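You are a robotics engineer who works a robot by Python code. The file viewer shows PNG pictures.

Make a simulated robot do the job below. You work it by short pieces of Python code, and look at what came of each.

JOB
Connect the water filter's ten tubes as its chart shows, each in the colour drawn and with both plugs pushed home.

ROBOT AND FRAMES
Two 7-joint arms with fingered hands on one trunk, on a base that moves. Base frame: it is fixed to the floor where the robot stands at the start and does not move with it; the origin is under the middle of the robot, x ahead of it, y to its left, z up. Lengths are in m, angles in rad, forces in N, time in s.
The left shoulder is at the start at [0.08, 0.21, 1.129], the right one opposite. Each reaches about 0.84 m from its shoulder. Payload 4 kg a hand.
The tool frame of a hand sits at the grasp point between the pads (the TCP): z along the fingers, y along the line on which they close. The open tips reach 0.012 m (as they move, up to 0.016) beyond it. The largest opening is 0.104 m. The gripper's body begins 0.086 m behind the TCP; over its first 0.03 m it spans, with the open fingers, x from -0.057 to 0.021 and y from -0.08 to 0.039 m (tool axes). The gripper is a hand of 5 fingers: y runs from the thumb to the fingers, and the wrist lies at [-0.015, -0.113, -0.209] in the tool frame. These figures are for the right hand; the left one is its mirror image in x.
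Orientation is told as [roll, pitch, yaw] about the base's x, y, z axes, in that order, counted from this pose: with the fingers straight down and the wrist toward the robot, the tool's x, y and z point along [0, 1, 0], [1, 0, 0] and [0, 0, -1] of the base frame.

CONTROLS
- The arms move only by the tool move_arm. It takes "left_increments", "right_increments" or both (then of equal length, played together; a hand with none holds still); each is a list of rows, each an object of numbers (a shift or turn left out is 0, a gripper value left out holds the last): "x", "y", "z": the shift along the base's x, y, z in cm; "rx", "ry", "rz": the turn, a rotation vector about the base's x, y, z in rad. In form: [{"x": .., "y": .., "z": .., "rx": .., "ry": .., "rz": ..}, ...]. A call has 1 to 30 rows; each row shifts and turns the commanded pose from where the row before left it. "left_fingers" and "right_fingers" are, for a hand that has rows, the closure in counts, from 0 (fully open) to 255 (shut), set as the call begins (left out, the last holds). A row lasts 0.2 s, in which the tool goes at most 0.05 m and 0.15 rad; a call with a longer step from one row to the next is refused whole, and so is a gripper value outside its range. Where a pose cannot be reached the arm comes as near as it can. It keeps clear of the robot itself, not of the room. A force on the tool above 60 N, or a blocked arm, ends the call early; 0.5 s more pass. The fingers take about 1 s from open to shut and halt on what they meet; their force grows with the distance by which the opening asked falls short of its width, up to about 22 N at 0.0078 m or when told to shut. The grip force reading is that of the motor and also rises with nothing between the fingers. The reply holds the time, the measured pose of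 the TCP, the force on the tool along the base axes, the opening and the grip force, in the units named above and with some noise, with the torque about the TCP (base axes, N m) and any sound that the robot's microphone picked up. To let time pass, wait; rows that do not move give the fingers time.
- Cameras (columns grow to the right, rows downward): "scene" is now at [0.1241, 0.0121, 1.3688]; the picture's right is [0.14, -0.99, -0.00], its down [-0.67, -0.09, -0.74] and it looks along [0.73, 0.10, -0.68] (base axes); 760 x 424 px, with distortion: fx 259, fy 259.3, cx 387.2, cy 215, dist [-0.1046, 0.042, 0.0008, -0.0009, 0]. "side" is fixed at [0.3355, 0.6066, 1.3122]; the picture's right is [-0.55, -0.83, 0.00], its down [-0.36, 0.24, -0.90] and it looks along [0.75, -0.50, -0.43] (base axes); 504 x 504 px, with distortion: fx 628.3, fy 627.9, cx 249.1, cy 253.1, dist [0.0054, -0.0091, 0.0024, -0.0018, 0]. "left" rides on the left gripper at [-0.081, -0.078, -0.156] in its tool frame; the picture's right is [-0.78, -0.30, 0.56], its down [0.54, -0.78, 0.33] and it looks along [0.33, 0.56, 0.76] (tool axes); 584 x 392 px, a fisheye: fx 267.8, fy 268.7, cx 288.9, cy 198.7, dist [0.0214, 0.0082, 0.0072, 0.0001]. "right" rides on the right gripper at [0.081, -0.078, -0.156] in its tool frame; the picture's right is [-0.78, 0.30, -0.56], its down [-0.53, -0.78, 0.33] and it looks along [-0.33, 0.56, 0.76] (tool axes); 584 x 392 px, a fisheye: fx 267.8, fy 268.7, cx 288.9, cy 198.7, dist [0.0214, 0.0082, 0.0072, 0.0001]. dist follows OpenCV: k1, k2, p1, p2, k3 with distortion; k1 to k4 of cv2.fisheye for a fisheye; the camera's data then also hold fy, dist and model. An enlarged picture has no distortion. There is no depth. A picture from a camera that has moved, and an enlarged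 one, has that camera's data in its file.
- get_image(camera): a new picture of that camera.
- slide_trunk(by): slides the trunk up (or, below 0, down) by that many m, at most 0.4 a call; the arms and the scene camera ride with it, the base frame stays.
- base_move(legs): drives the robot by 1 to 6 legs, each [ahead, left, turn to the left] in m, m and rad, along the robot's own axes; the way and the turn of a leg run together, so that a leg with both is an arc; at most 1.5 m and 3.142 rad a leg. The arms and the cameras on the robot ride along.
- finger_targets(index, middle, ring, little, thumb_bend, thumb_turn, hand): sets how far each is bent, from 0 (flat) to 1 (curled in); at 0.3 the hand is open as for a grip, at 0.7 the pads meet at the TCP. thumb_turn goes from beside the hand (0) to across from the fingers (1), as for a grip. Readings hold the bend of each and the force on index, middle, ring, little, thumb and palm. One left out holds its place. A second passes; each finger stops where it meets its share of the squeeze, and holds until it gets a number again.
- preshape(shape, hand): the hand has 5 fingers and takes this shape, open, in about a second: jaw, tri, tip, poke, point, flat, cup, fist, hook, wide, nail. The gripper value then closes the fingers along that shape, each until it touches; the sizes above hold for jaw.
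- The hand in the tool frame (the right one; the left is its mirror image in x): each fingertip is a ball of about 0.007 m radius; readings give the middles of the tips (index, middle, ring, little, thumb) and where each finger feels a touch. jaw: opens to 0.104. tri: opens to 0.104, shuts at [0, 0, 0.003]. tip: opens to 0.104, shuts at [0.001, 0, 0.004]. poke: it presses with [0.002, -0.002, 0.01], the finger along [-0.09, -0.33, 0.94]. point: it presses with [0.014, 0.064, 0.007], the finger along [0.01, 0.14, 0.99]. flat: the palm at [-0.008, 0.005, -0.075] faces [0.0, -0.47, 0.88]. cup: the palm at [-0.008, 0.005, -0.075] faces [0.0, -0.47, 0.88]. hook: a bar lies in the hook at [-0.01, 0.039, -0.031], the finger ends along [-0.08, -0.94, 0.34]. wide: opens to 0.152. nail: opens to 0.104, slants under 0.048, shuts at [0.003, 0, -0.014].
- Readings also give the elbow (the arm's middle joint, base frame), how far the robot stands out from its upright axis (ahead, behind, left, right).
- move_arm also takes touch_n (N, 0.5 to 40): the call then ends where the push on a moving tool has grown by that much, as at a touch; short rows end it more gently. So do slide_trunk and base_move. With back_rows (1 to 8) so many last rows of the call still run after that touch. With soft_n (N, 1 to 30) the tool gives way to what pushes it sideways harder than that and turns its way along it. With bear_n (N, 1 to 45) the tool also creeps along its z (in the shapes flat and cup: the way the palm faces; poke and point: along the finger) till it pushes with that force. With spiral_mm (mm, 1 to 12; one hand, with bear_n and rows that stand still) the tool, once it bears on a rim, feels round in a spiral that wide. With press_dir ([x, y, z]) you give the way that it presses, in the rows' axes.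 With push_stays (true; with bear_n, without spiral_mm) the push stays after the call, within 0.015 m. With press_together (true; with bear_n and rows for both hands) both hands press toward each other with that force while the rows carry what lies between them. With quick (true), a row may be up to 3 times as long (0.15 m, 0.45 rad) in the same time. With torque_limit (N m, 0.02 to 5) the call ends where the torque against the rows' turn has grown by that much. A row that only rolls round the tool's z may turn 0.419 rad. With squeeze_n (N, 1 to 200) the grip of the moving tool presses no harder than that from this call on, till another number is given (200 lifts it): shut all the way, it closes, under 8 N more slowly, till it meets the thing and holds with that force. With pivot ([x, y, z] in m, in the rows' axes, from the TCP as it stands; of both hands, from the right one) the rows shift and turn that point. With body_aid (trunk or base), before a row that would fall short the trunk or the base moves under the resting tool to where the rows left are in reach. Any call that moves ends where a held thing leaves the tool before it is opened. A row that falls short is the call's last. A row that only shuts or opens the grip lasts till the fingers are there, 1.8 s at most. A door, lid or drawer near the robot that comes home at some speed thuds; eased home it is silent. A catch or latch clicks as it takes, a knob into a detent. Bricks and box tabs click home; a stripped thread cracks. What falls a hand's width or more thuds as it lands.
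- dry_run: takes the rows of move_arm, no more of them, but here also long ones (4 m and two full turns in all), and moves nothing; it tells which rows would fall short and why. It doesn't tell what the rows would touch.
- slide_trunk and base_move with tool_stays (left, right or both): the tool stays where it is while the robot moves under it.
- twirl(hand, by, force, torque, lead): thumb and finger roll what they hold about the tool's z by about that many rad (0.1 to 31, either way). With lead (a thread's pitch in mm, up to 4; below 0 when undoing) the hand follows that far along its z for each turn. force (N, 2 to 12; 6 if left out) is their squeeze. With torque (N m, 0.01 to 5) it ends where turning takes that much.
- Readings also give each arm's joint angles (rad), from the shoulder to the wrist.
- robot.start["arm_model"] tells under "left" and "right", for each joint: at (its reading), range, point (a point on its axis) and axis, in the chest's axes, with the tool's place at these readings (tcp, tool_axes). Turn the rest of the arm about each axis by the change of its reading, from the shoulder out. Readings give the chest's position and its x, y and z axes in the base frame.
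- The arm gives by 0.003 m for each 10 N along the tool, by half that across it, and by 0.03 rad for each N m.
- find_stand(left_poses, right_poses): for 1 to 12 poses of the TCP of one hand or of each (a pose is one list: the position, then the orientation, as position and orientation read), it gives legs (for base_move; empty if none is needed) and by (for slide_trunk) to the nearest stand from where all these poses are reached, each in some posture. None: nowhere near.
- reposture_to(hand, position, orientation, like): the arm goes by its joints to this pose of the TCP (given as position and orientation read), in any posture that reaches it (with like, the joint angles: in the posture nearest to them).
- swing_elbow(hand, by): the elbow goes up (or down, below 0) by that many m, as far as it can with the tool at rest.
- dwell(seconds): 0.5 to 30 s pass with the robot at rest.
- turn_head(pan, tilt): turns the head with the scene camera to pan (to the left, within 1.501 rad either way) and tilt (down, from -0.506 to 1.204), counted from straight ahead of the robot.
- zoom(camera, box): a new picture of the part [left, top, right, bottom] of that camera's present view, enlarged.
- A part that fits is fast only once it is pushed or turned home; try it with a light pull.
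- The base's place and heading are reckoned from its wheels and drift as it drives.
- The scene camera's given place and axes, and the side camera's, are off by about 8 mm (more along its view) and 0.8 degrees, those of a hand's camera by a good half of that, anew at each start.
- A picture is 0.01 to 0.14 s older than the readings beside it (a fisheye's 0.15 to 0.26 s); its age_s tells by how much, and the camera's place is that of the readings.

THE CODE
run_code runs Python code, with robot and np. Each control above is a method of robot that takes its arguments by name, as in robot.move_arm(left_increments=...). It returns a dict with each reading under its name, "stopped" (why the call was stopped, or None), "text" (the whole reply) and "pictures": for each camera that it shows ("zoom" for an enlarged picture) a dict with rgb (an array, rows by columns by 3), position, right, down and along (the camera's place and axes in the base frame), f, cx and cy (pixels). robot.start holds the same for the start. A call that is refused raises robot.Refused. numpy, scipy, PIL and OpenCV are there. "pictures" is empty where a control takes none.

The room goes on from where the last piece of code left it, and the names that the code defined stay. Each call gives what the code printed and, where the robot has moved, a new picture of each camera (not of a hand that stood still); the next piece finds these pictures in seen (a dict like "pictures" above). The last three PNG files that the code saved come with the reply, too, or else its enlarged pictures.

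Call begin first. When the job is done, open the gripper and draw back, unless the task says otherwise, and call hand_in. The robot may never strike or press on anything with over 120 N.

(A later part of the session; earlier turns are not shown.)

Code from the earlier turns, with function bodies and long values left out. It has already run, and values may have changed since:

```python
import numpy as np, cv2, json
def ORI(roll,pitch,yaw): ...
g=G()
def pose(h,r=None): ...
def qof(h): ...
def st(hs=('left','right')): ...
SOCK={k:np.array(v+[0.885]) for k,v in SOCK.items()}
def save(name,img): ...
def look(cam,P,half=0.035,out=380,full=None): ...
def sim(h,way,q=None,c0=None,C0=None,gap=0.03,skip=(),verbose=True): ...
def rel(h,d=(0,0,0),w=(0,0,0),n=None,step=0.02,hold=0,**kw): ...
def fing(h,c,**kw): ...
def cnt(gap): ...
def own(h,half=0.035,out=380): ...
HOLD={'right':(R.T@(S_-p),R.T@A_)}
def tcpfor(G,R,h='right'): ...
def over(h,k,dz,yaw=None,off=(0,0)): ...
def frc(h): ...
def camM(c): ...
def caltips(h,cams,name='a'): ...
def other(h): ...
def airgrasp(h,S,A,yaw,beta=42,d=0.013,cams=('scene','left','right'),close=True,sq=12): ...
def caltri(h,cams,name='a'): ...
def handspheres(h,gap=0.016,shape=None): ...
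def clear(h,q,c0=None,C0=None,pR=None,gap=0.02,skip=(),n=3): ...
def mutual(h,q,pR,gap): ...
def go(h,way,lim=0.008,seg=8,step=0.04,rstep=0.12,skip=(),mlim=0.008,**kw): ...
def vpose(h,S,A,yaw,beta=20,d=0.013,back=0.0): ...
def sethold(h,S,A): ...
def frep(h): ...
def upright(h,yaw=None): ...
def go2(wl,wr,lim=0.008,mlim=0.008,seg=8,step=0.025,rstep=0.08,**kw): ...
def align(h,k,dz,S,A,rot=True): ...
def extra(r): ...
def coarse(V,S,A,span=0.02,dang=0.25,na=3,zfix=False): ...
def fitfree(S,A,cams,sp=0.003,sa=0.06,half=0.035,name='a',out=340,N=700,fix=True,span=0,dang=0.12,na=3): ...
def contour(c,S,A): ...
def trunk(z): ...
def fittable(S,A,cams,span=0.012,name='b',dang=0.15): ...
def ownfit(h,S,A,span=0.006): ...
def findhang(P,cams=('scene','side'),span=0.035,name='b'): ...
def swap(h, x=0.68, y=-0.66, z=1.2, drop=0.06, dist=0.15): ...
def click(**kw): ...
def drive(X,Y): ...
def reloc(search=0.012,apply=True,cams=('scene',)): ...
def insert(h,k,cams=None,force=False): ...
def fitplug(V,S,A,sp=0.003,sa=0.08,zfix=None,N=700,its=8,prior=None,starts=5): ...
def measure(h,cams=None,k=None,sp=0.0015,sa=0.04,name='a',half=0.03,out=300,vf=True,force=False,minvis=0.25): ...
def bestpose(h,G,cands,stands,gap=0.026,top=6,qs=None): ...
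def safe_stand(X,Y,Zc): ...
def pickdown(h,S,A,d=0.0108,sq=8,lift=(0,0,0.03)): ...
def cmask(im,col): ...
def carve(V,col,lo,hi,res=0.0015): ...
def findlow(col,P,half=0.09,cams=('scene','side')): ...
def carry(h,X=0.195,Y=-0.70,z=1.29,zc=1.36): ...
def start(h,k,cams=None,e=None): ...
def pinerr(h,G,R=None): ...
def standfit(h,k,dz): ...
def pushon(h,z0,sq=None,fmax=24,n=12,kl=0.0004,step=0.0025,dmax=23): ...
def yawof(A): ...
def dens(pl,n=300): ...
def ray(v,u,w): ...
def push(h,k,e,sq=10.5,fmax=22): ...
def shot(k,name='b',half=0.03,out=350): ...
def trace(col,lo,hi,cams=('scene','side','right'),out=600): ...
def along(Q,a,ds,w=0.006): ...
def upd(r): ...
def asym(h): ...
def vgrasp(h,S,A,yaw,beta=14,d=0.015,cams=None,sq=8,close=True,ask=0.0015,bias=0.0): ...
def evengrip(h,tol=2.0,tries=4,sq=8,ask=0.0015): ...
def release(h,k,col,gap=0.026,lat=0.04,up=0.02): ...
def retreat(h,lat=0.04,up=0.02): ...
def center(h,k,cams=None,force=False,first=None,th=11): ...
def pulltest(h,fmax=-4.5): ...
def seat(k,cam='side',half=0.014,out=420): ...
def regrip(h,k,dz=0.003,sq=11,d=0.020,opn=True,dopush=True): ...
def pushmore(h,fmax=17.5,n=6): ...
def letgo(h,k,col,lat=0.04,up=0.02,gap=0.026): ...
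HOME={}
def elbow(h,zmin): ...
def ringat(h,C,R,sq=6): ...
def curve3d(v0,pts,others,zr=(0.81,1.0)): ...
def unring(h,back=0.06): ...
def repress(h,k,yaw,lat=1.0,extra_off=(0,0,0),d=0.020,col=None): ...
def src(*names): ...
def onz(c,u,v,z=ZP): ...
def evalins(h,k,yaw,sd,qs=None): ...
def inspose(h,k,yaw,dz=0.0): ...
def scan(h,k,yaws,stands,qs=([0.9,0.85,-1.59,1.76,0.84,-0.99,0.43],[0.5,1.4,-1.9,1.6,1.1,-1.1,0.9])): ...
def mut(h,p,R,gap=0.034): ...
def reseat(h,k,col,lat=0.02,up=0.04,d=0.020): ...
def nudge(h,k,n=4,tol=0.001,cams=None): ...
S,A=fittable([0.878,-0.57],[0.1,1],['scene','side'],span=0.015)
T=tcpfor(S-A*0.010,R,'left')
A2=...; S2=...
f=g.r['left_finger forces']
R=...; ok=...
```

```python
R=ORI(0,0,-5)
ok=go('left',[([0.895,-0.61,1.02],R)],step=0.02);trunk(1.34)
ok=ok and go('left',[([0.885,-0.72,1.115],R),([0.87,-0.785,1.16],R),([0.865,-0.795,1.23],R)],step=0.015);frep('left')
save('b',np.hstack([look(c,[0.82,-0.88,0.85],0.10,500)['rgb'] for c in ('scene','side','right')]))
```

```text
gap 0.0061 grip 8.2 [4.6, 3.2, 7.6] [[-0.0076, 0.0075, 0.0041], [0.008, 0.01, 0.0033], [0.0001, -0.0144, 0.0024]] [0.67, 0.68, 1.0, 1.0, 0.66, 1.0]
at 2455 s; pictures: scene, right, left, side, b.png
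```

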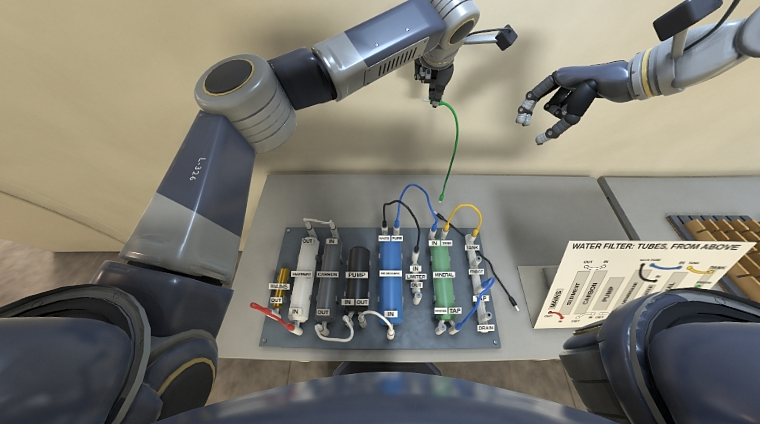

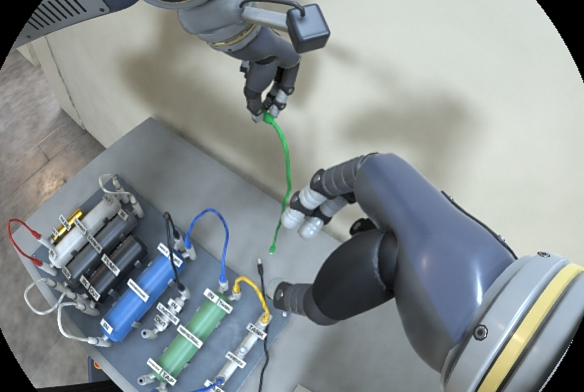

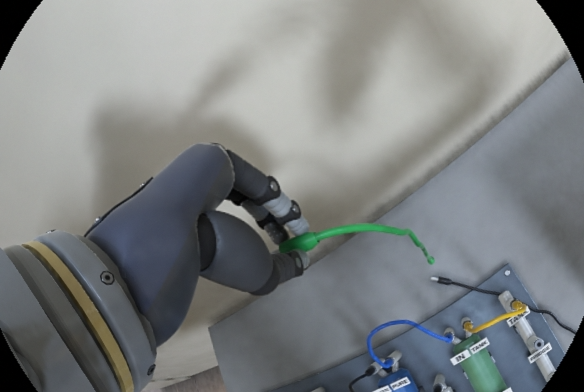

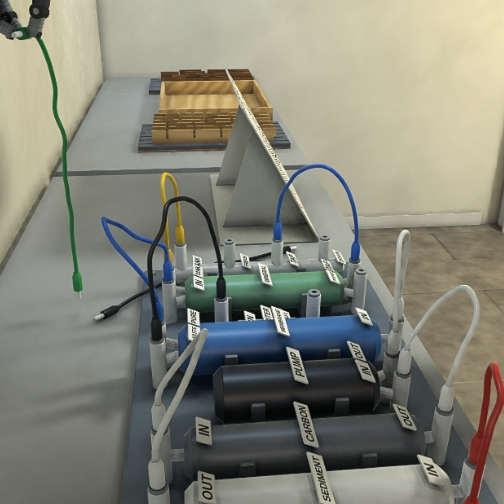

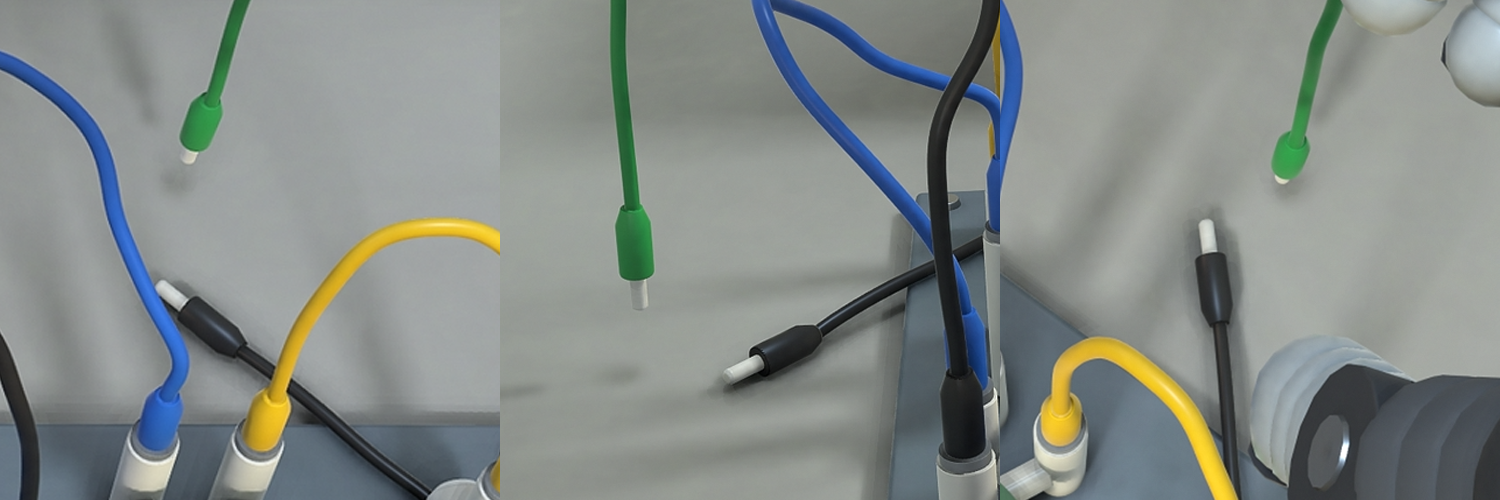

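```python
trunk(1.455)
ok=go('left',[([0.85,-0.76,1.45],ORI(0,0,-3)),([0.76,-0.67,1.48],ORI(0,0,0))],step=0.025);frep('left')
upd(robot.dwell(seconds=1.5));st('left');pl0=pose('left')[0]
P0=findlow('green',pl0+[-0.01,-0.08,-0.36],half=0.06,cams=('scene','side','right'));print(P0-pl0)
if ok and P0[2]>1.09 and safe_stand(0.07,-0.85,1.455):
    drive(0.07,-0.85);frep('left');reloc(0.02)
    st('left');print(P0+pose('left')[0]-pl0)
save('a',own('left',0.035,340)['rgb'])
```

```text
gap 0.0071 grip 8.2 [4.4, 3.1, 7.3] [[-0.0091, 0.0076, 0.0055], [0.0094, 0.0101, 0.004], [0.0013, -0.0125, 0.0027]] [0.68, 0.67, 1.0, 1.0, 0.66, 1.0]
L [ 0.7609 -0.6712  1.4811] [ 0.2 -0.1 -0.1] F [-0.9  0.2  0. ] gap 0.0071 grip 7.5 q [ 0.24  1.97 -1.16  1.34  1.27 -1.76  1.05] elb [ 0.58 -0.39  1.56]
plug body near [ 0.7554 -0.758   1.1134] 555
[-0.0055 -0.0868 -0.3797]
robot [ 0.0757 -0.8547  0.    ] -0.08
  gap 0.0063 grip 8.2 [4.4, 2.9, 7.2] [[-0.0098, 0.008, 0.0044], [0.0094, 0.0101, 0.004], [-0.0006, -0.0142, 0.0034]] [0.68, 0.67, 1.0, 1.0, 0.66, 1.0]
reloc n 4 shift mm [-0.7  0.3] deg -0.09 res 0.22
L [ 0.5988 -0.8421  1.4821] [ 0.3 -0.3 -0.1] F [-0.3 -0.3 -0.3] gap 0.0063 grip 8.2 q [ 0.24  1.97 -1.16  1.34  1.27 -1.76  1.05] elb [ 0.42 -0.56  1.56]
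[ 0.5933 -0.9288  1.1024]
at 2469 s; pictures: scene, right, left, side, a.png
```

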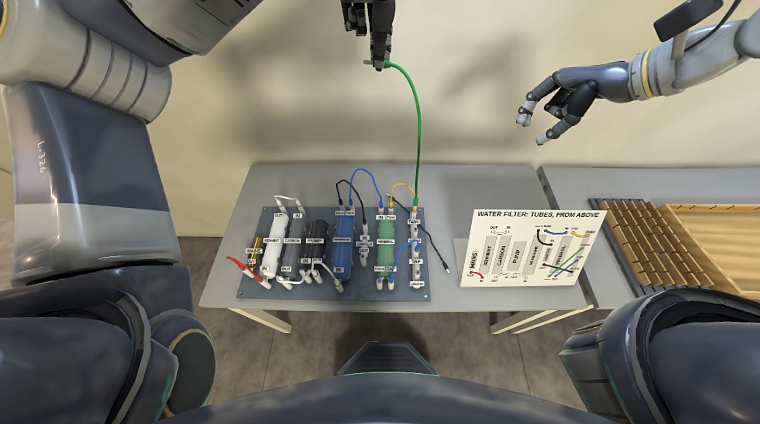

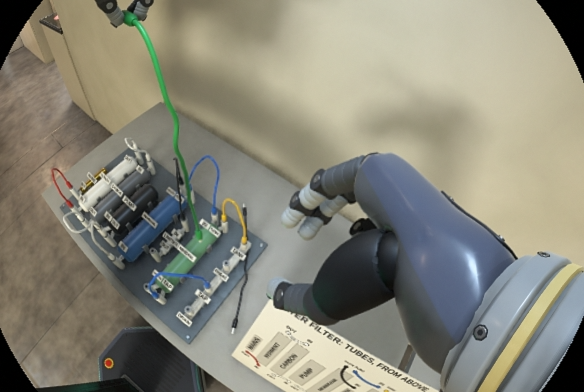

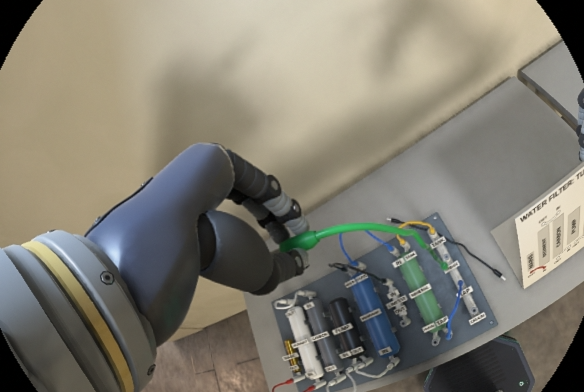

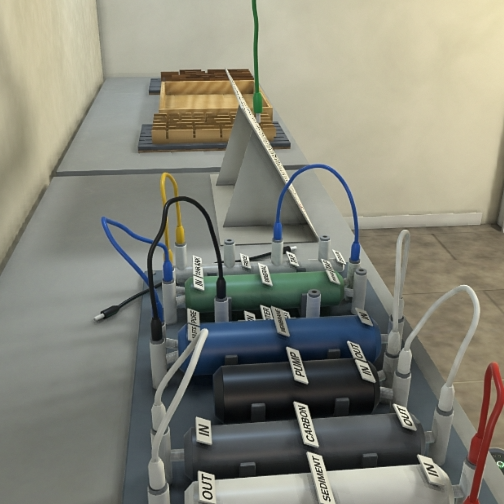

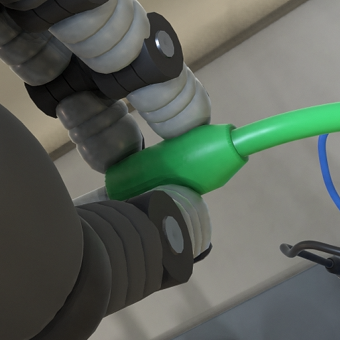

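```python
trunk(1.39);ok=go('left',([0.622,-0.845,1.412],ORI(0,0,0)),step=0.015);frep('left')
if ok: ok=go('right',([0.60,-1.04,1.18],ORI(16,0,5)),step=0.03)
upd(robot.dwell(seconds=2))
S,A=findhang([0.617,-0.932,1.032],span=0.02)
if ok and min(g.sc)>20: ok=vgrasp('right',S,A,5,beta=16,d=0.017);print(ok);frep('left')
else: ok=False
if ok:
    rel('left',[0.0,0.015,-0.035],n=4);trunk(1.33)
    ok=go2(([0.61,-0.82,1.255],ORI(0,0,3)),over('right','FRIDGE',0.03,5),step=0.012,lim=0.004)
    frep('left');frep('right');print(ok)
    if ok: ok=go('left',([0.61,-0.815,1.225],None))
```

```text
gap 0.0065 grip 7.6 [4.2, 3.4, 7.3] [[-0.0093, 0.0091, 0.004], [0.0083, 0.0103, 0.0044], [0.0006, -0.0125, 0.0025]] [0.68, 0.67, 1.0, 1.0, 0.66, 1.0]
free [ 0.608  -0.9202  1.0295] moved [-9.  11.8 -2.5] axis [-0.021  0.02  -1.   ] [45.5, 48.4] t 2477.2
free [ 0.608  -0.9204  1.0294] moved [-0.  -0.3 -0.1] axis [-0.027  0.024 -0.999] [44.8, 22.4, 47.6] t 2478.5
free [ 0.608  -0.9205  1.0293] moved [-0. -0. -0.] axis [-0.022  0.029 -0.999] [25.6, 23.8, 45.7] t 2480.0
  G-pinch in tool mm [1.4 2.5 1.6]
free [ 0.608  -0.9202  1.0293] moved [-0.   0.3  0. ] axis [-0.026  0.027 -0.999] [26.2, 26.9, 44.8] t 2480.5
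  G-pinch in tool mm [-1.5  0.9  0.6]
  gap 0.0 grip 7.4 [6.7, 4.1, 9.6] [[0.0084, 0.0028, 0.0032], [-0.0087, 0.0072, 0.0041], [-0.0027, -0.0144, 0.0042]] [0.69, 0.69, 1.0, 1.0, 0.7, 1.0]
  asym -0.1
right tilt [0.7 8.5] inhand [-4.1 -4.1 21.5] [-0.17  0.06  0.98] {'scene': 35.4, 'right': 13.6, 'left': 4.0, 'side': 39.9} [ 0.6083 -0.918   1.0114] 
True
  gap 0.0076 grip 7.6 [4.3, 3.4, 7.2] [[-0.0093, 0.0091, 0.004], [0.009, 0.0112, 0.0035], [-0.0004, -0.0126, 0.0026]] [0.68, 0.68, 1.0, 1.0, 0.65, 1.0]
  gap 0.0077 grip 8.3 [4.4, 3.4, 7.4] [[-0.0093, 0.0091, 0.004], [0.009, 0.0112, 0.0035], [-0.0004, -0.0126, 0.0026]] [0.68, 0.68, 1.0, 1.0, 0.65, 1.0]
  gap 0.0 grip 8.2 [6.7, 4.8, 11.2] [[0.0089, 0.0019, 0.004], [-0.0087, 0.0072, 0.0041], [-0.0033, -0.0132, 0.0041]] [0.69, 0.69, 1.0, 1.0, 0.7, 1.0]
True
at 2489 s; pictures: scene, right, left, side, b.png, a.png
```

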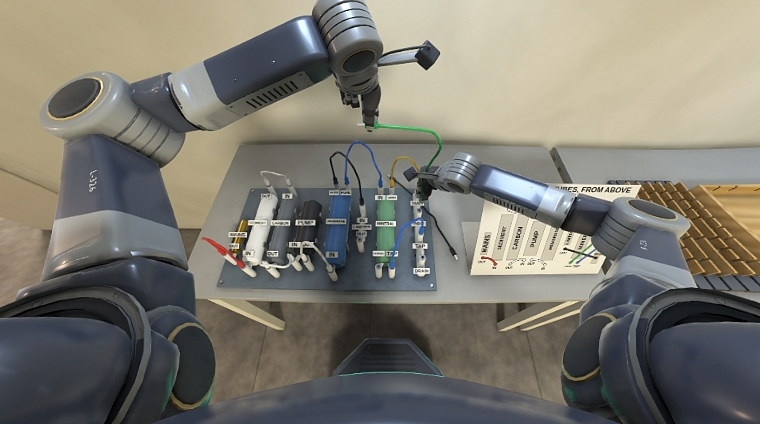

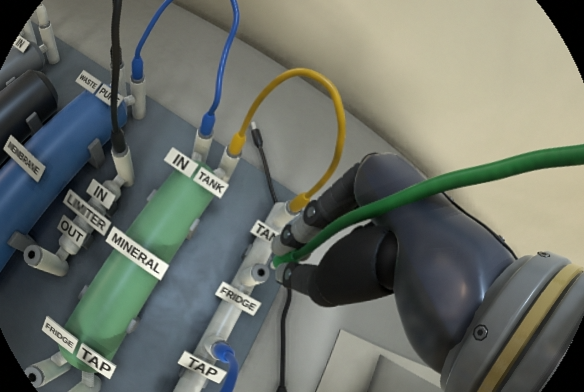

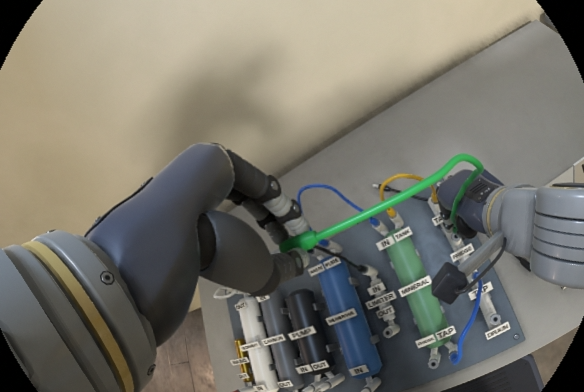

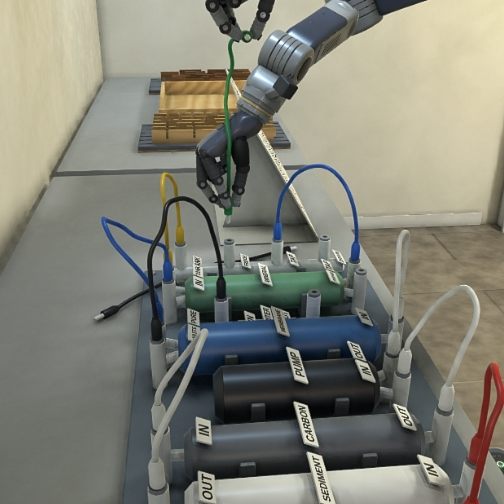

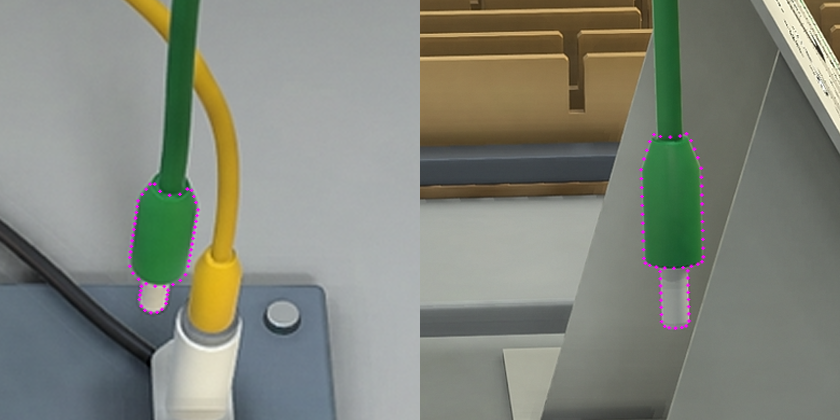

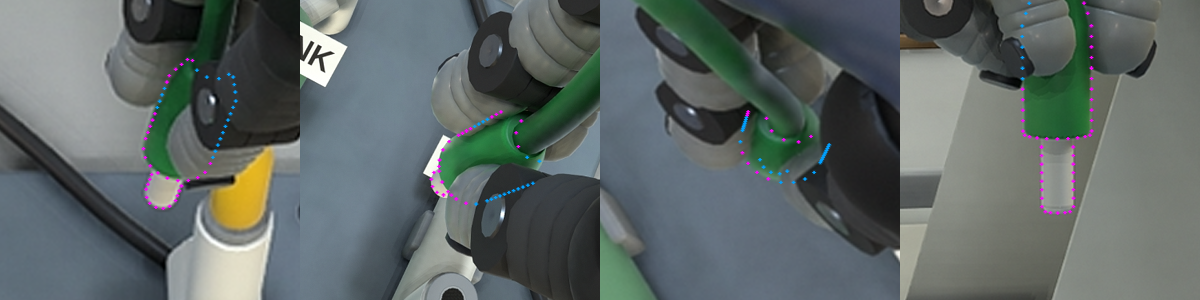

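```python
measure('right',k='FRIDGE',sp=0.003,sa=0.08,name='c')
ok=go('right',over('right','FRIDGE',0.009),step=0.01,lim=0.002)
e=center('right','FRIDGE') if ok else None
if ok and e is None: e=nudge('right','FRIDGE')
print(e,clear('right',qof('right'),skip=('FRIDGE',),n=4))
ok=False
if e is not None:
    ok=push('right','FRIDGE',e);print(ok)
    if ok: pushmore('right',fmax=16.5,n=3)
shot('FRIDGE');frep('left')
```

```text
right tilt [0.2 1.4] inhand [-3.3 -3.4 19.9] [-0.14  0.06  0.99] {'scene': 24.1, 'right': 15.9, 'side': 37.2} ('tip-hole mm', array([ 1.2,  0.4, 31.1])) 
right no holes
right tilt [-0.5  0.2] inhand [-3.7 -4.5 21.1] [-0.14  0.05  0.99] {'scene': 23.2, 'right': 15.6, 'side': 32.4} ('tip-hole mm', array([-0.3, -0.7,  8.9]))  sc[-0.  -0.2] ri[1.1 0.7] si[ 0.1 -0.2]
right no holes
right tilt [-0.3  0.6] inhand [-4.4 -4.8 20.5] [-0.13  0.06  0.99] {'scene': 27.8, 'right': 15.8, 'side': 28.1} ('tip-hole mm', array([-0.1, -0.2,  3.9]))  sc[ 0.1 -0.2] ri[-1.   0.4] si[ 0.1 -0.2]
[-0.0001 -0.0002  0.0039] [(0.039, 'tips', 'cart'), (0.045, 'hand', 'plug'), (0.045, 'tips', 'plug'), (0.057, 'tips', 'sock')]
  in 7.0 [-0.7 -0.8  4.5]
  gap 0.0 grip 10.5 [6.9, 10.3, 13.6] [[0.01, 0.0028, 0.0043], [-0.0077, 0.0071, 0.0049], [-0.003, -0.0127, 0.0036]] [0.7, 0.69, 1.0, 1.0, 0.7, 1.0]
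  >> heard: snap
  push 9.8:4.4(1,-2) 10.5:7.8(-0,-2) 11.7:10.3(-1,-1) 12.1:11.8(-1,-1) 13.7:14.9(-1,-0) 18.2:11.9(-1,-0) SNAP [-1.4 -0.2 11.9]
  gap 0.0 grip 10.8 [7.4, 9.7, 15.0] [[0.0085, 0.0018, 0.0039], [-0.0077, 0.0071, 0.0049], [-0.0034, -0.0124, 0.0039]] [0.7, 0.69, 1.0, 1.0, 0.7, 1.0]
True
  more 3.0:14.7 2.1:17.8
  gap 0.0 grip 10.7 [8.1, 10.5, 16.0] [[0.0085, 0.0018, 0.0039], [-0.0077, 0.0071, 0.0049], [-0.0034, -0.0124, 0.0039]] [0.7, 0.69, 1.0, 1.0, 0.7, 1.0]
  gap 0.007 grip 8.0 [4.7, 3.0, 7.6] [[-0.009, 0.0083, 0.0043], [0.0086, 0.0096, 0.0037], [-0.0001, -0.0129, 0.0025]] [0.68, 0.68, 1.0, 1.0, 0.66, 1.0]
at 2501 s; pictures: scene, right, side, c.png, a.png, b.png
```

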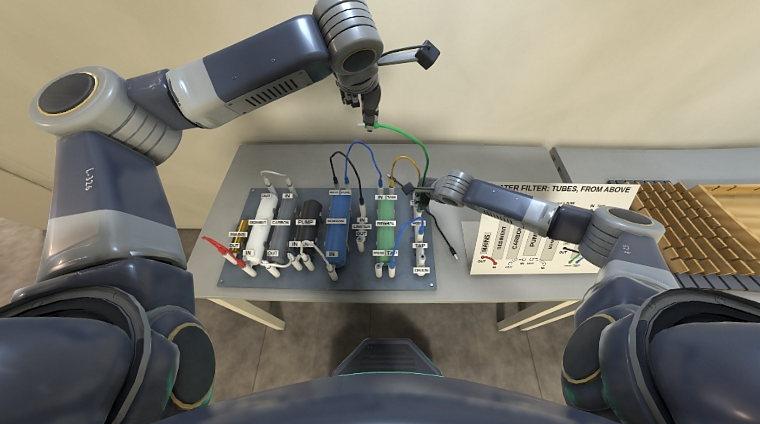

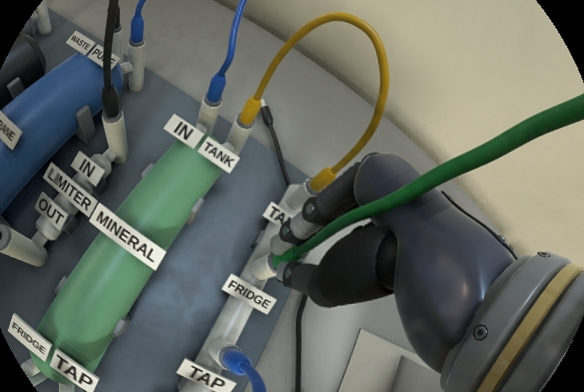

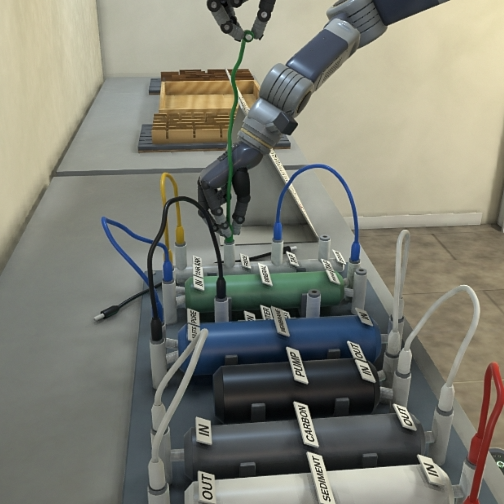

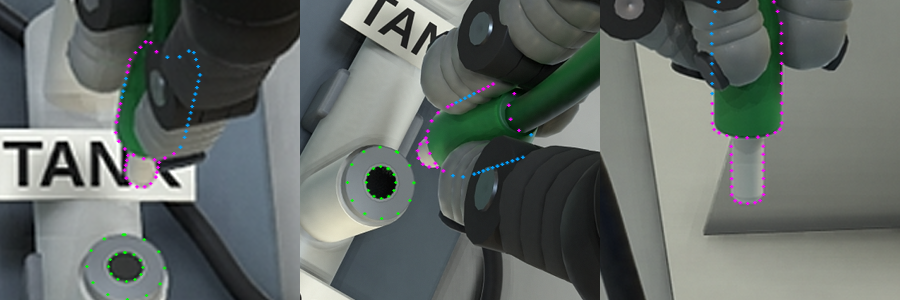

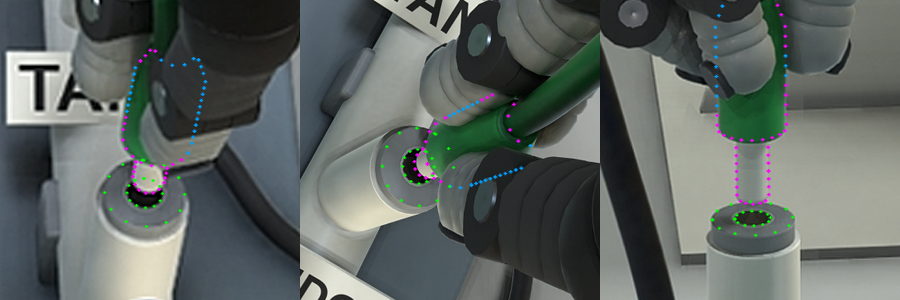

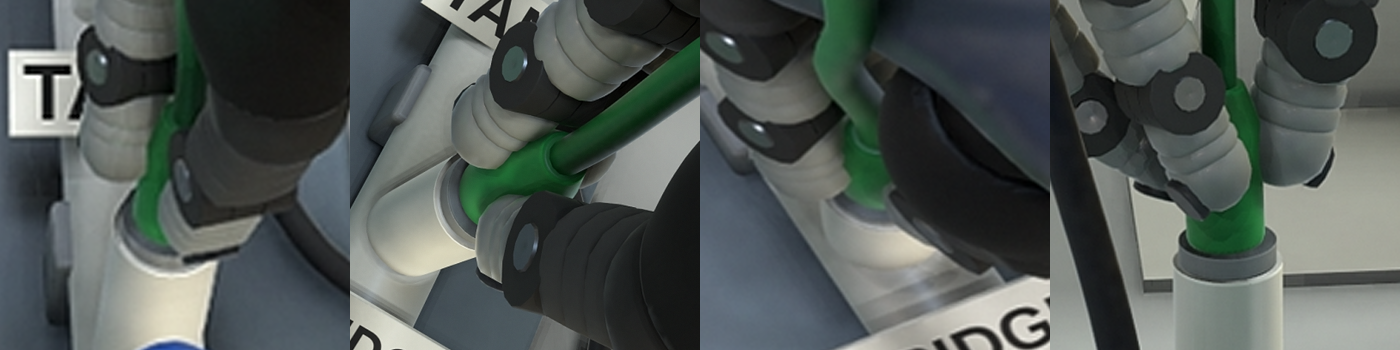

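```python
ok=letgo('right','FRIDGE','green',lat=0.015,up=0.04);HOME['FRIDGE']=1
if ok: ok=go('right',[(pose('right')[0]+[0,-0.025,0.12],None),([0.61,-1.02,1.18],ORI(40,0,5))],step=0.02,touch_n=4)
print(ok);frep('left')
Q=trace('green',[0.56,-1.0,0.95],[0.66,-0.80,1.25],cams=('scene','side','left'))
pts=along(Q,SOCK['FRIDGE'],[0.12,0.16,0.2,0.22,0.24,0.26,0.28,0.3])
```

```text
True
  gap 0.0081 grip 7.9 [3.7, 3.8, 7.4] [[-0.009, 0.0088, 0.0038], [0.0076, 0.0114, 0.0029], [-0.0001, -0.0129, 0.0025]] [0.68, 0.68, 1.0, 1.0, 0.66, 1.0]
0.22 [ 0.608 -0.951  1.107] [0.    0.001 0.003] 2
0.24 [ 0.606 -0.946  1.125] [0.001 0.002 0.003] 13
0.26 [ 0.611 -0.936  1.144] [0.001 0.002 0.003] 23
0.28 [ 0.608 -0.922  1.163] [0.001 0.004 0.003] 27
0.3 [ 0.603 -0.905  1.181] [0.001 0.004 0.003] 39
at 2518 s; pictures: scene, right, side, c.png, b.png
```

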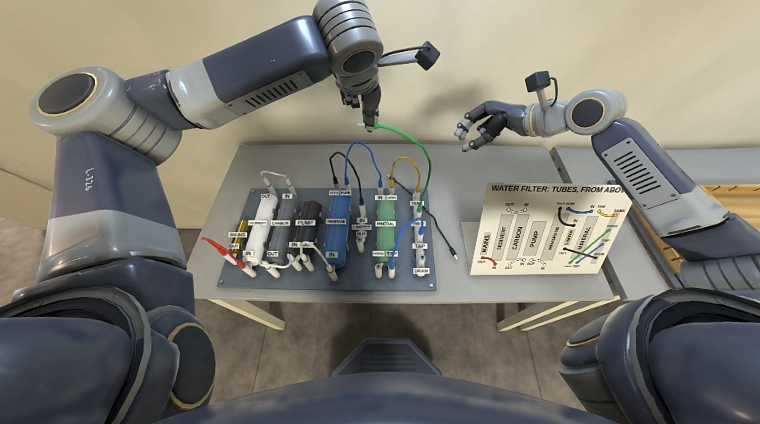

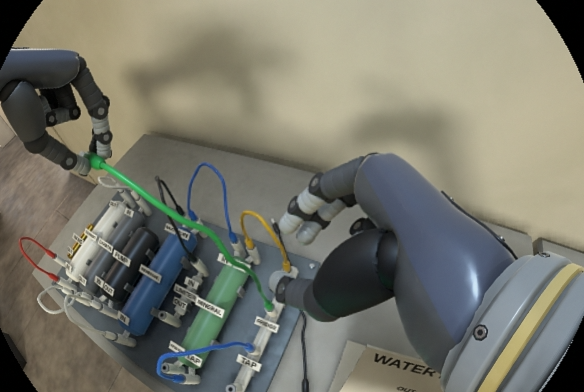

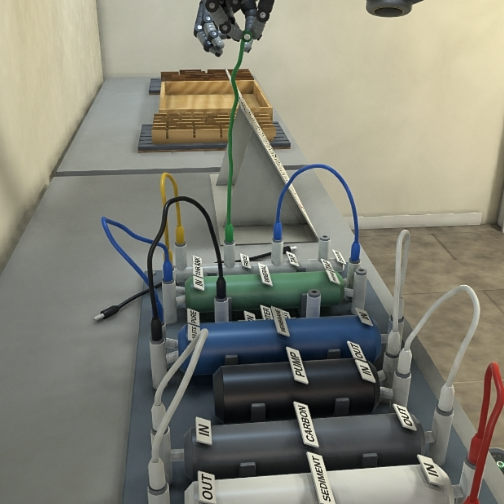

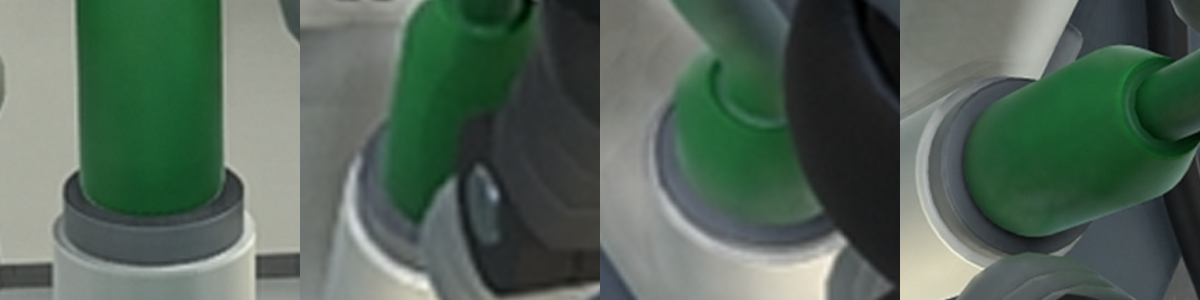

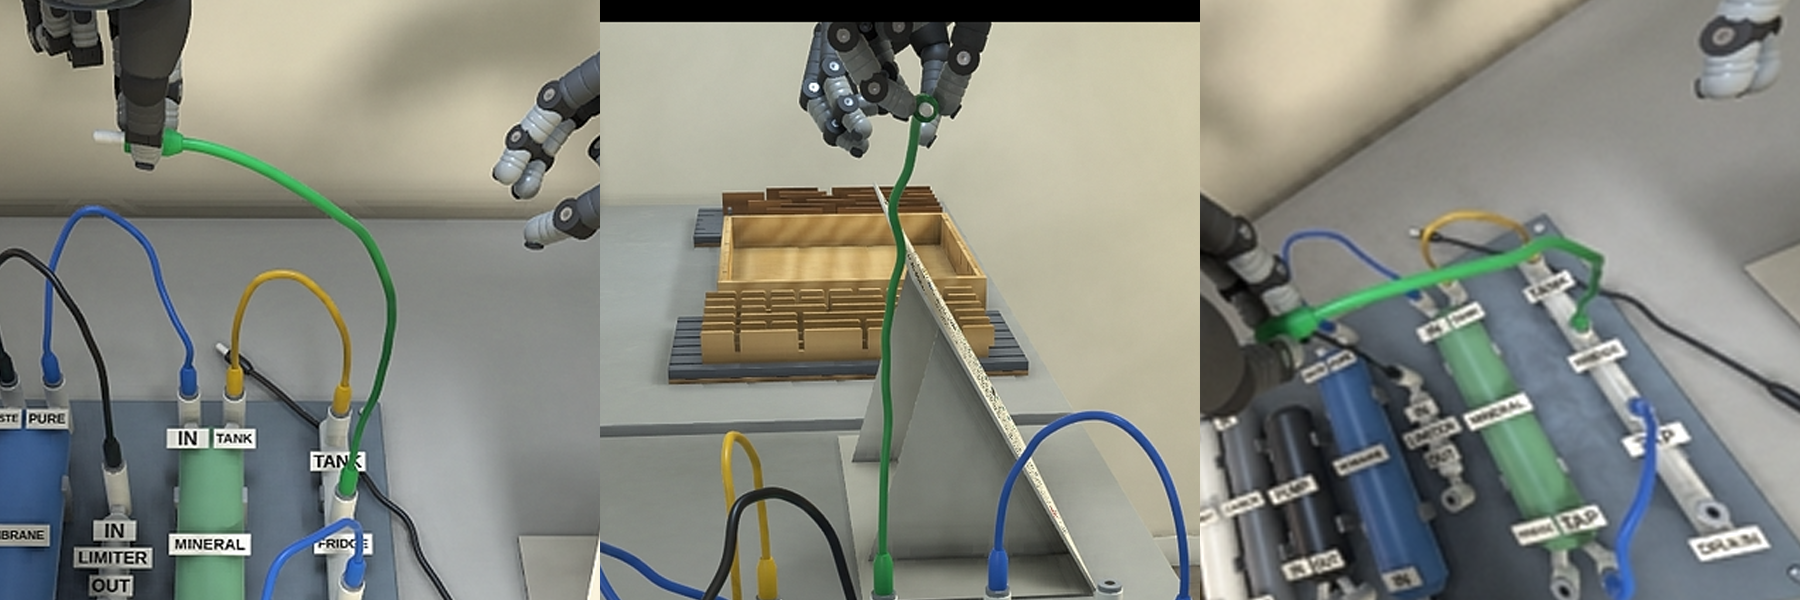

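```python
Cc=np.array([0.608,-0.942,1.132]);R=ORI(48,0,5)
sim('right',[(Cc-R[:,2]*0.04,R),(Cc+R[:,2]*0.02,R)])
ok=ringat('right',Cc,R);print(ok);frep('left')
```

```text
r [ 0.611 -0.972  1.159] ok [ 1.04  1.17 -1.36  1.67  1.55 -0.86  0.64] elb [ 0.27 -1.31  1.21] [('hand-chart', 0.109), ('tips-chart', 0.135), ('hand-fin', 0.159)]
r [ 0.607 -0.927  1.119] ok [ 0.97  1.1  -1.46  1.68  1.38 -0.74  0.75] elb [ 0.28 -1.29  1.19] [('hand-chart', 0.099), ('arm-chart', 0.132), ('hand-fin', 0.145)]
  gap 0.0001 grip 1.0 [0.0, 0.0, 0.0] [[0.0097, 0.0022, 0.0034], [-0.0079, 0.0018, 0.0039], [-0.0003, -0.0073, 0.0043]] [0.7, 0.71, 0.95, 0.97, 0.7, 1.0]
True
  gap 0.008 grip 7.9 [4.0, 3.3, 7.0] [[-0.009, 0.0088, 0.0038], [0.0094, 0.0111, 0.0038], [-0.0001, -0.0129, 0.0025]] [0.67, 0.67, 1.0, 1.0, 0.66, 1.0]
at 2525 s; pictures: scene, right, side, a.png
```

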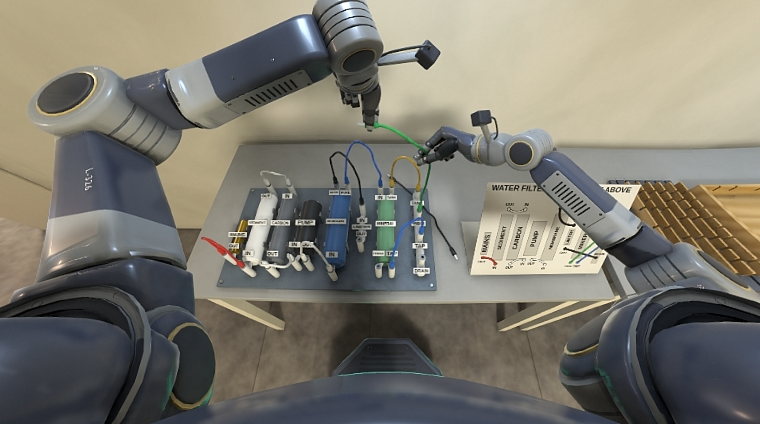

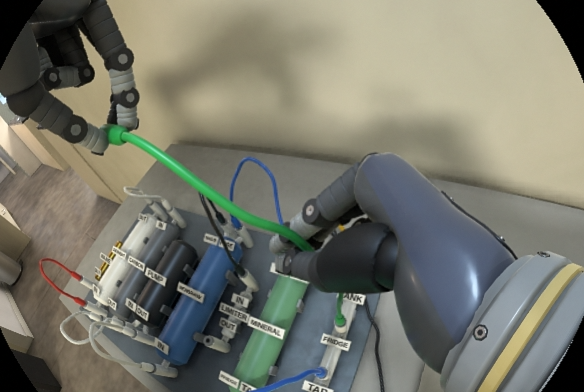

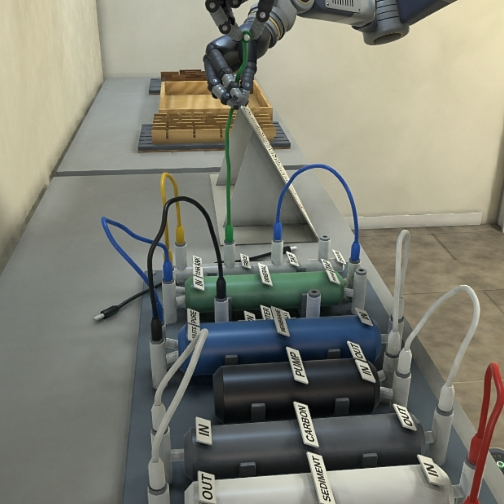

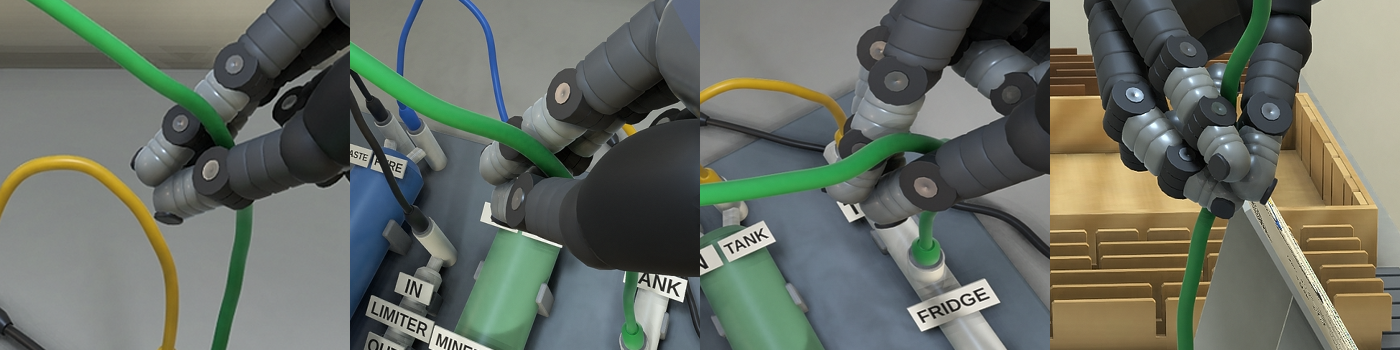

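```python
ok=go('left',([0.595,-0.80,1.155],ORI(-15,0,5)),step=0.01,touch_n=3);frep('left');frep('right')
fing('left',cnt(0.034));rel('left',[0,0.04,0.04],n=4)
ok=go('left',([0.55,-0.72,1.19],ORI(-14,0,-20)),step=0.02)
upd(robot.dwell(seconds=2));frep('right')
P=findlow('green',np.array([0.58,-0.85,1.04]),half=0.06,cams=('scene','side','left'))
S,A=fitfree(P,np.array([0,0.3,-0.95])/np.hypot(0.3,0.95),['scene','side'],0.0012,0.07,name='b',fix=False,span=0.02,dang=0.4,na=5,out=420)
for yaw in (-5,-20):
    for b in (12,16): print(yaw,b,mut('left',*vpose('left',S,A,yaw,b,0.016)))
```

```text
gap 0.0089 grip 7.7 [3.7, 3.6, 7.1] [[-0.009, 0.0088, 0.0038], [0.0091, 0.0107, 0.0029], [0.0001, -0.0129, 0.0019]] [0.67, 0.68, 1.0, 1.0, 0.65, 1.0]
  gap 0.0001 grip 5.8 [0.0, 0.0, 0.0] [[0.0094, 0.0009, 0.0043], [-0.008, 0.0017, 0.0048], [0.0, -0.0062, 0.004]] [0.7, 0.71, 1.0, 1.0, 0.7, 1.0]
  gap 0.0001 grip 5.9 [0.0, 0.1, 0.0] [[0.0094, 0.0009, 0.0043], [-0.008, 0.0017, 0.0048], [0.0, -0.0062, 0.004]] [0.7, 0.71, 1.0, 1.0, 0.7, 1.0]
plug body near [ 0.5353 -0.8832  1.0317] 586
free [ 0.5329 -0.8813  1.0204] moved [-2.4  1.9  0.7] axis [-0.159  0.189 -0.969] [44.9, 53.1] t 2535.4
-5 12 (0.028, True, array([ 0.22,  1.33, -1.6 ,  1.61,  0.88, -1.42,  1.38]), [(0.12, 'tips', 'plug'), (0.143, 'hand', 'plug')])
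-5 16 (0.033, True, array([ 0.27,  1.3 , -1.59,  1.64,  0.86, -1.37,  1.38]), [(0.12, 'tips', 'plug'), (0.144, 'hand', 'plug')])
-20 12 (0.023, True, array([ 0.3 ,  1.34, -1.6 ,  1.59,  1.01, -1.25,  1.06]), [(0.116, 'tips', 'plug'), (0.139, 'hand', 'plug')])
-20 16 (0.026, True, array([ 0.34,  1.31, -1.59,  1.6 ,  1.03, -1.21,  1.05]), [(0.117, 'tips', 'plug'), (0.14, 'hand', 'plug')])
at 2535 s; pictures: scene, left, side, b.png
```

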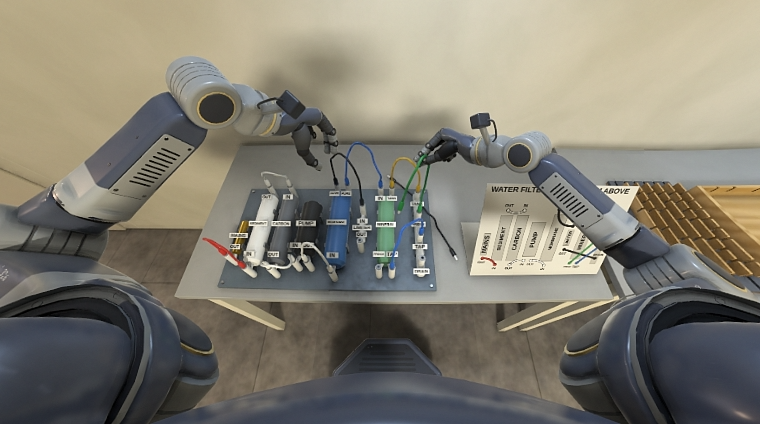

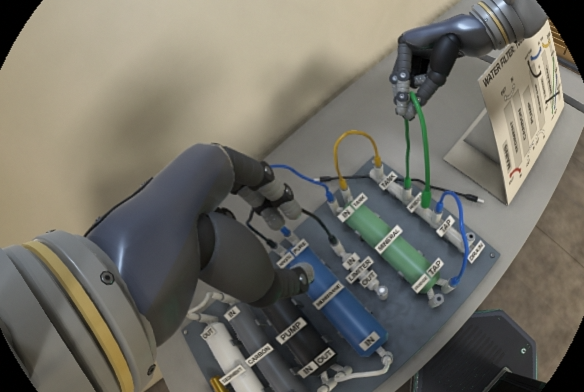

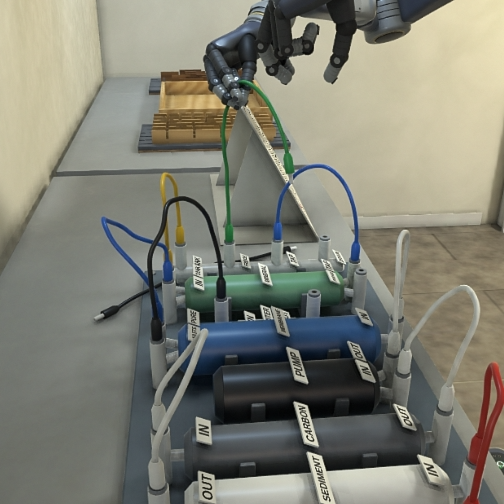

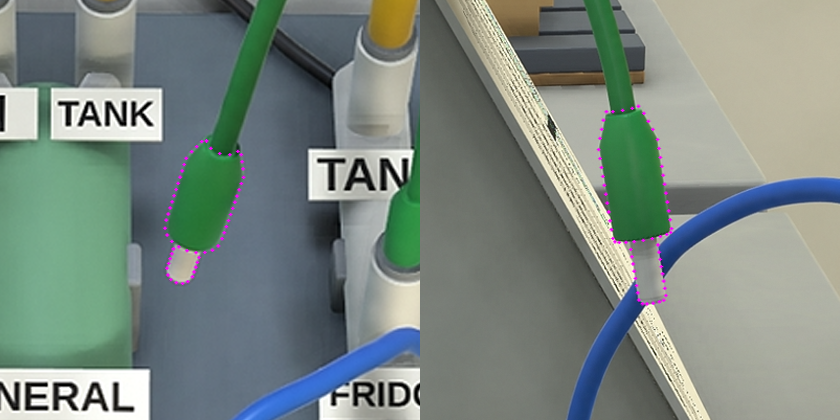

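```python
p,R=vpose('left',S,A,3,14,0.016,0.04)
ok=go('left',(p+[0,0.02,0.06],R),step=0.02)
if ok: ok=vgrasp('left',S,A,3,beta=14,d=0.016);print(ok)
if ok:
    rel('right',[0,0,-0.008],n=2)
    ok=unring('right');frep('left');frep('right');print(ok,frc('right'))
```

```text
free [ 0.5331 -0.8839  1.0192] moved [ 0.2 -2.6 -1.3] axis [-0.162  0.184 -0.969] [43.5, 24.6, 42.2] t 2539.0
free [ 0.5332 -0.8838  1.0189] moved [ 0.2  0.1 -0.2] axis [-0.162  0.175 -0.971] [3.8, 28.4, 53.7] t 2540.5
  G-pinch in tool mm [-2.7 -0.7 -1.4]
free [ 0.5334 -0.8839  1.019 ] moved [ 0.1 -0.1  0. ] axis [-0.153  0.175 -0.972] [15.5, 27.1, 54.2] t 2541.1
  G-pinch in tool mm [-0.5 -0.4  0.7]
  gap 0.0063 grip 8.0 [3.3, 3.1, 6.7] [[-0.0091, 0.0061, 0.0041], [0.0083, 0.0072, 0.0036], [-0.0002, -0.0127, 0.001]] [0.7, 0.7, 1.0, 1.0, 0.65, 1.0]
  asym -0.4
right no holes
left tilt [-24.2  11.6] inhand [-1.7  4.4 16. ] [ 0.25 -0.22  0.94] {'left': 11.5, 'right': 3.0, 'side': 28.3} [ 0.5351 -0.8883  1.0061] 
True
  gap 0.0062 grip 8.5 [4.9, 4.4, 6.8] [[-0.008, 0.0062, 0.0033], [0.0083, 0.0069, 0.0037], [-0.0002, -0.0127, 0.001]] [0.7, 0.7, 1.0, 1.0, 0.65, 1.0]
  gap 0.035 grip 0.1 [0.0, 0.0, 0.0] [[0.009, 0.0244, 0.0045], [-0.0095, 0.025, 0.0043], [0.0001, -0.0258, 0.0031]] [0.56, 0.56, 0.95, 0.96, 0.57, 1.0]
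True [-0.375  -0.6159 -0.7   ]
at 2550 s; pictures: scene, right, left, side, a.png
```

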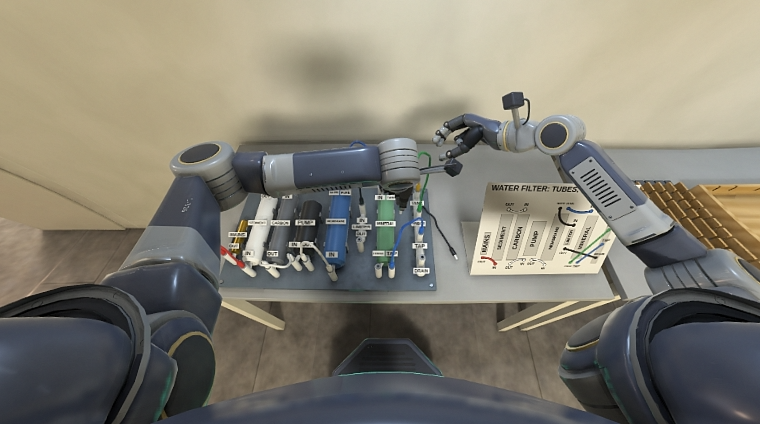

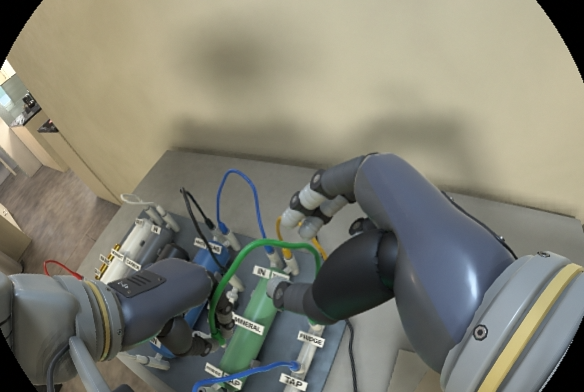

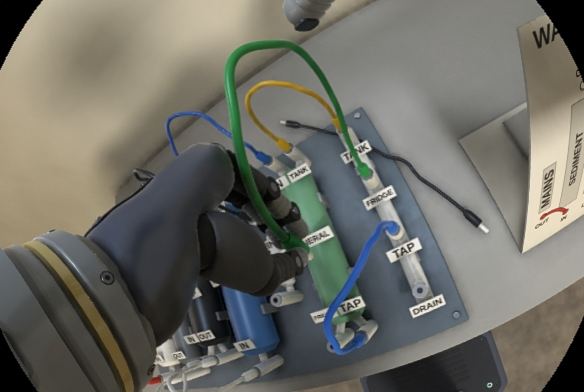

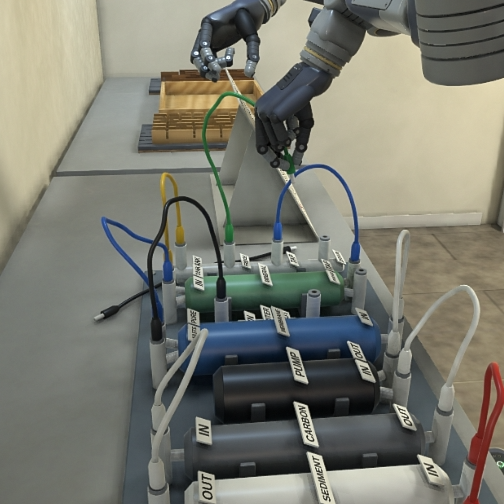

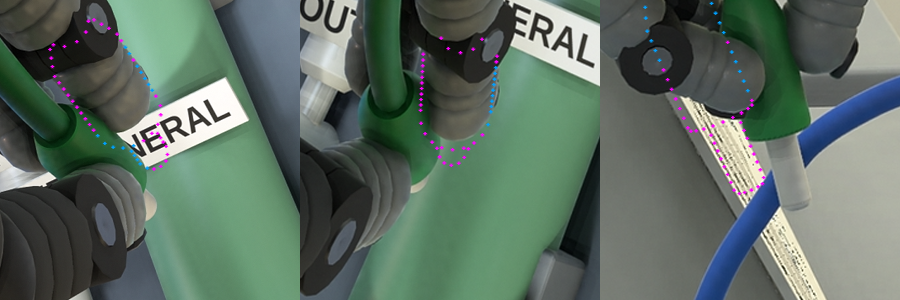

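```python
HOLD['left']=(np.array([0.002,-0.003,0.019]),np.array([0.17,-0.06,0.98])/0.9965)
ok=go('right',([0.58,-1.04,1.18],ORI(35,0,10)),step=0.02,touch_n=3)
if ok: ok=go('left',over('left','minF',0.095,0,off=(0.07,0.0)),step=0.01,rstep=0.06,touch_n=4);frep('left')
if ok: ok=go('left',over('left','minF',0.045,0,off=(0.015,0.005)),step=0.01,rstep=0.06,touch_n=4);frep('left')
if ok: ok=go('right',([0.50,-1.02,1.14],ORI(35,0,10)),step=0.02,touch_n=3)
measure('left',sp=0.002,sa=0.06)
```

```text
gap 0.0062 grip 8.2 [4.8, 4.4, 6.7] [[-0.008, 0.0062, 0.0033], [0.0083, 0.0069, 0.0037], [-0.0002, -0.0127, 0.001]] [0.7, 0.7, 1.0, 1.0, 0.65, 1.0]
  gap 0.0062 grip 8.2 [4.6, 4.2, 6.7] [[-0.008, 0.0062, 0.0033], [0.0083, 0.0069, 0.0037], [-0.0002, -0.0127, 0.001]] [0.7, 0.7, 1.0, 1.0, 0.65, 1.0]
left tilt [-2.5 -2.2] inhand [ 2.8 -3.8 16.7] [ 0.13 -0.1   0.99] {'scene': 4.9, 'left': 21.9, 'right': 25.5, 'side': 38.5} [ 0.4437 -0.8181  0.9319]
at 2564 s; pictures: scene, right, left, side, a.png
```

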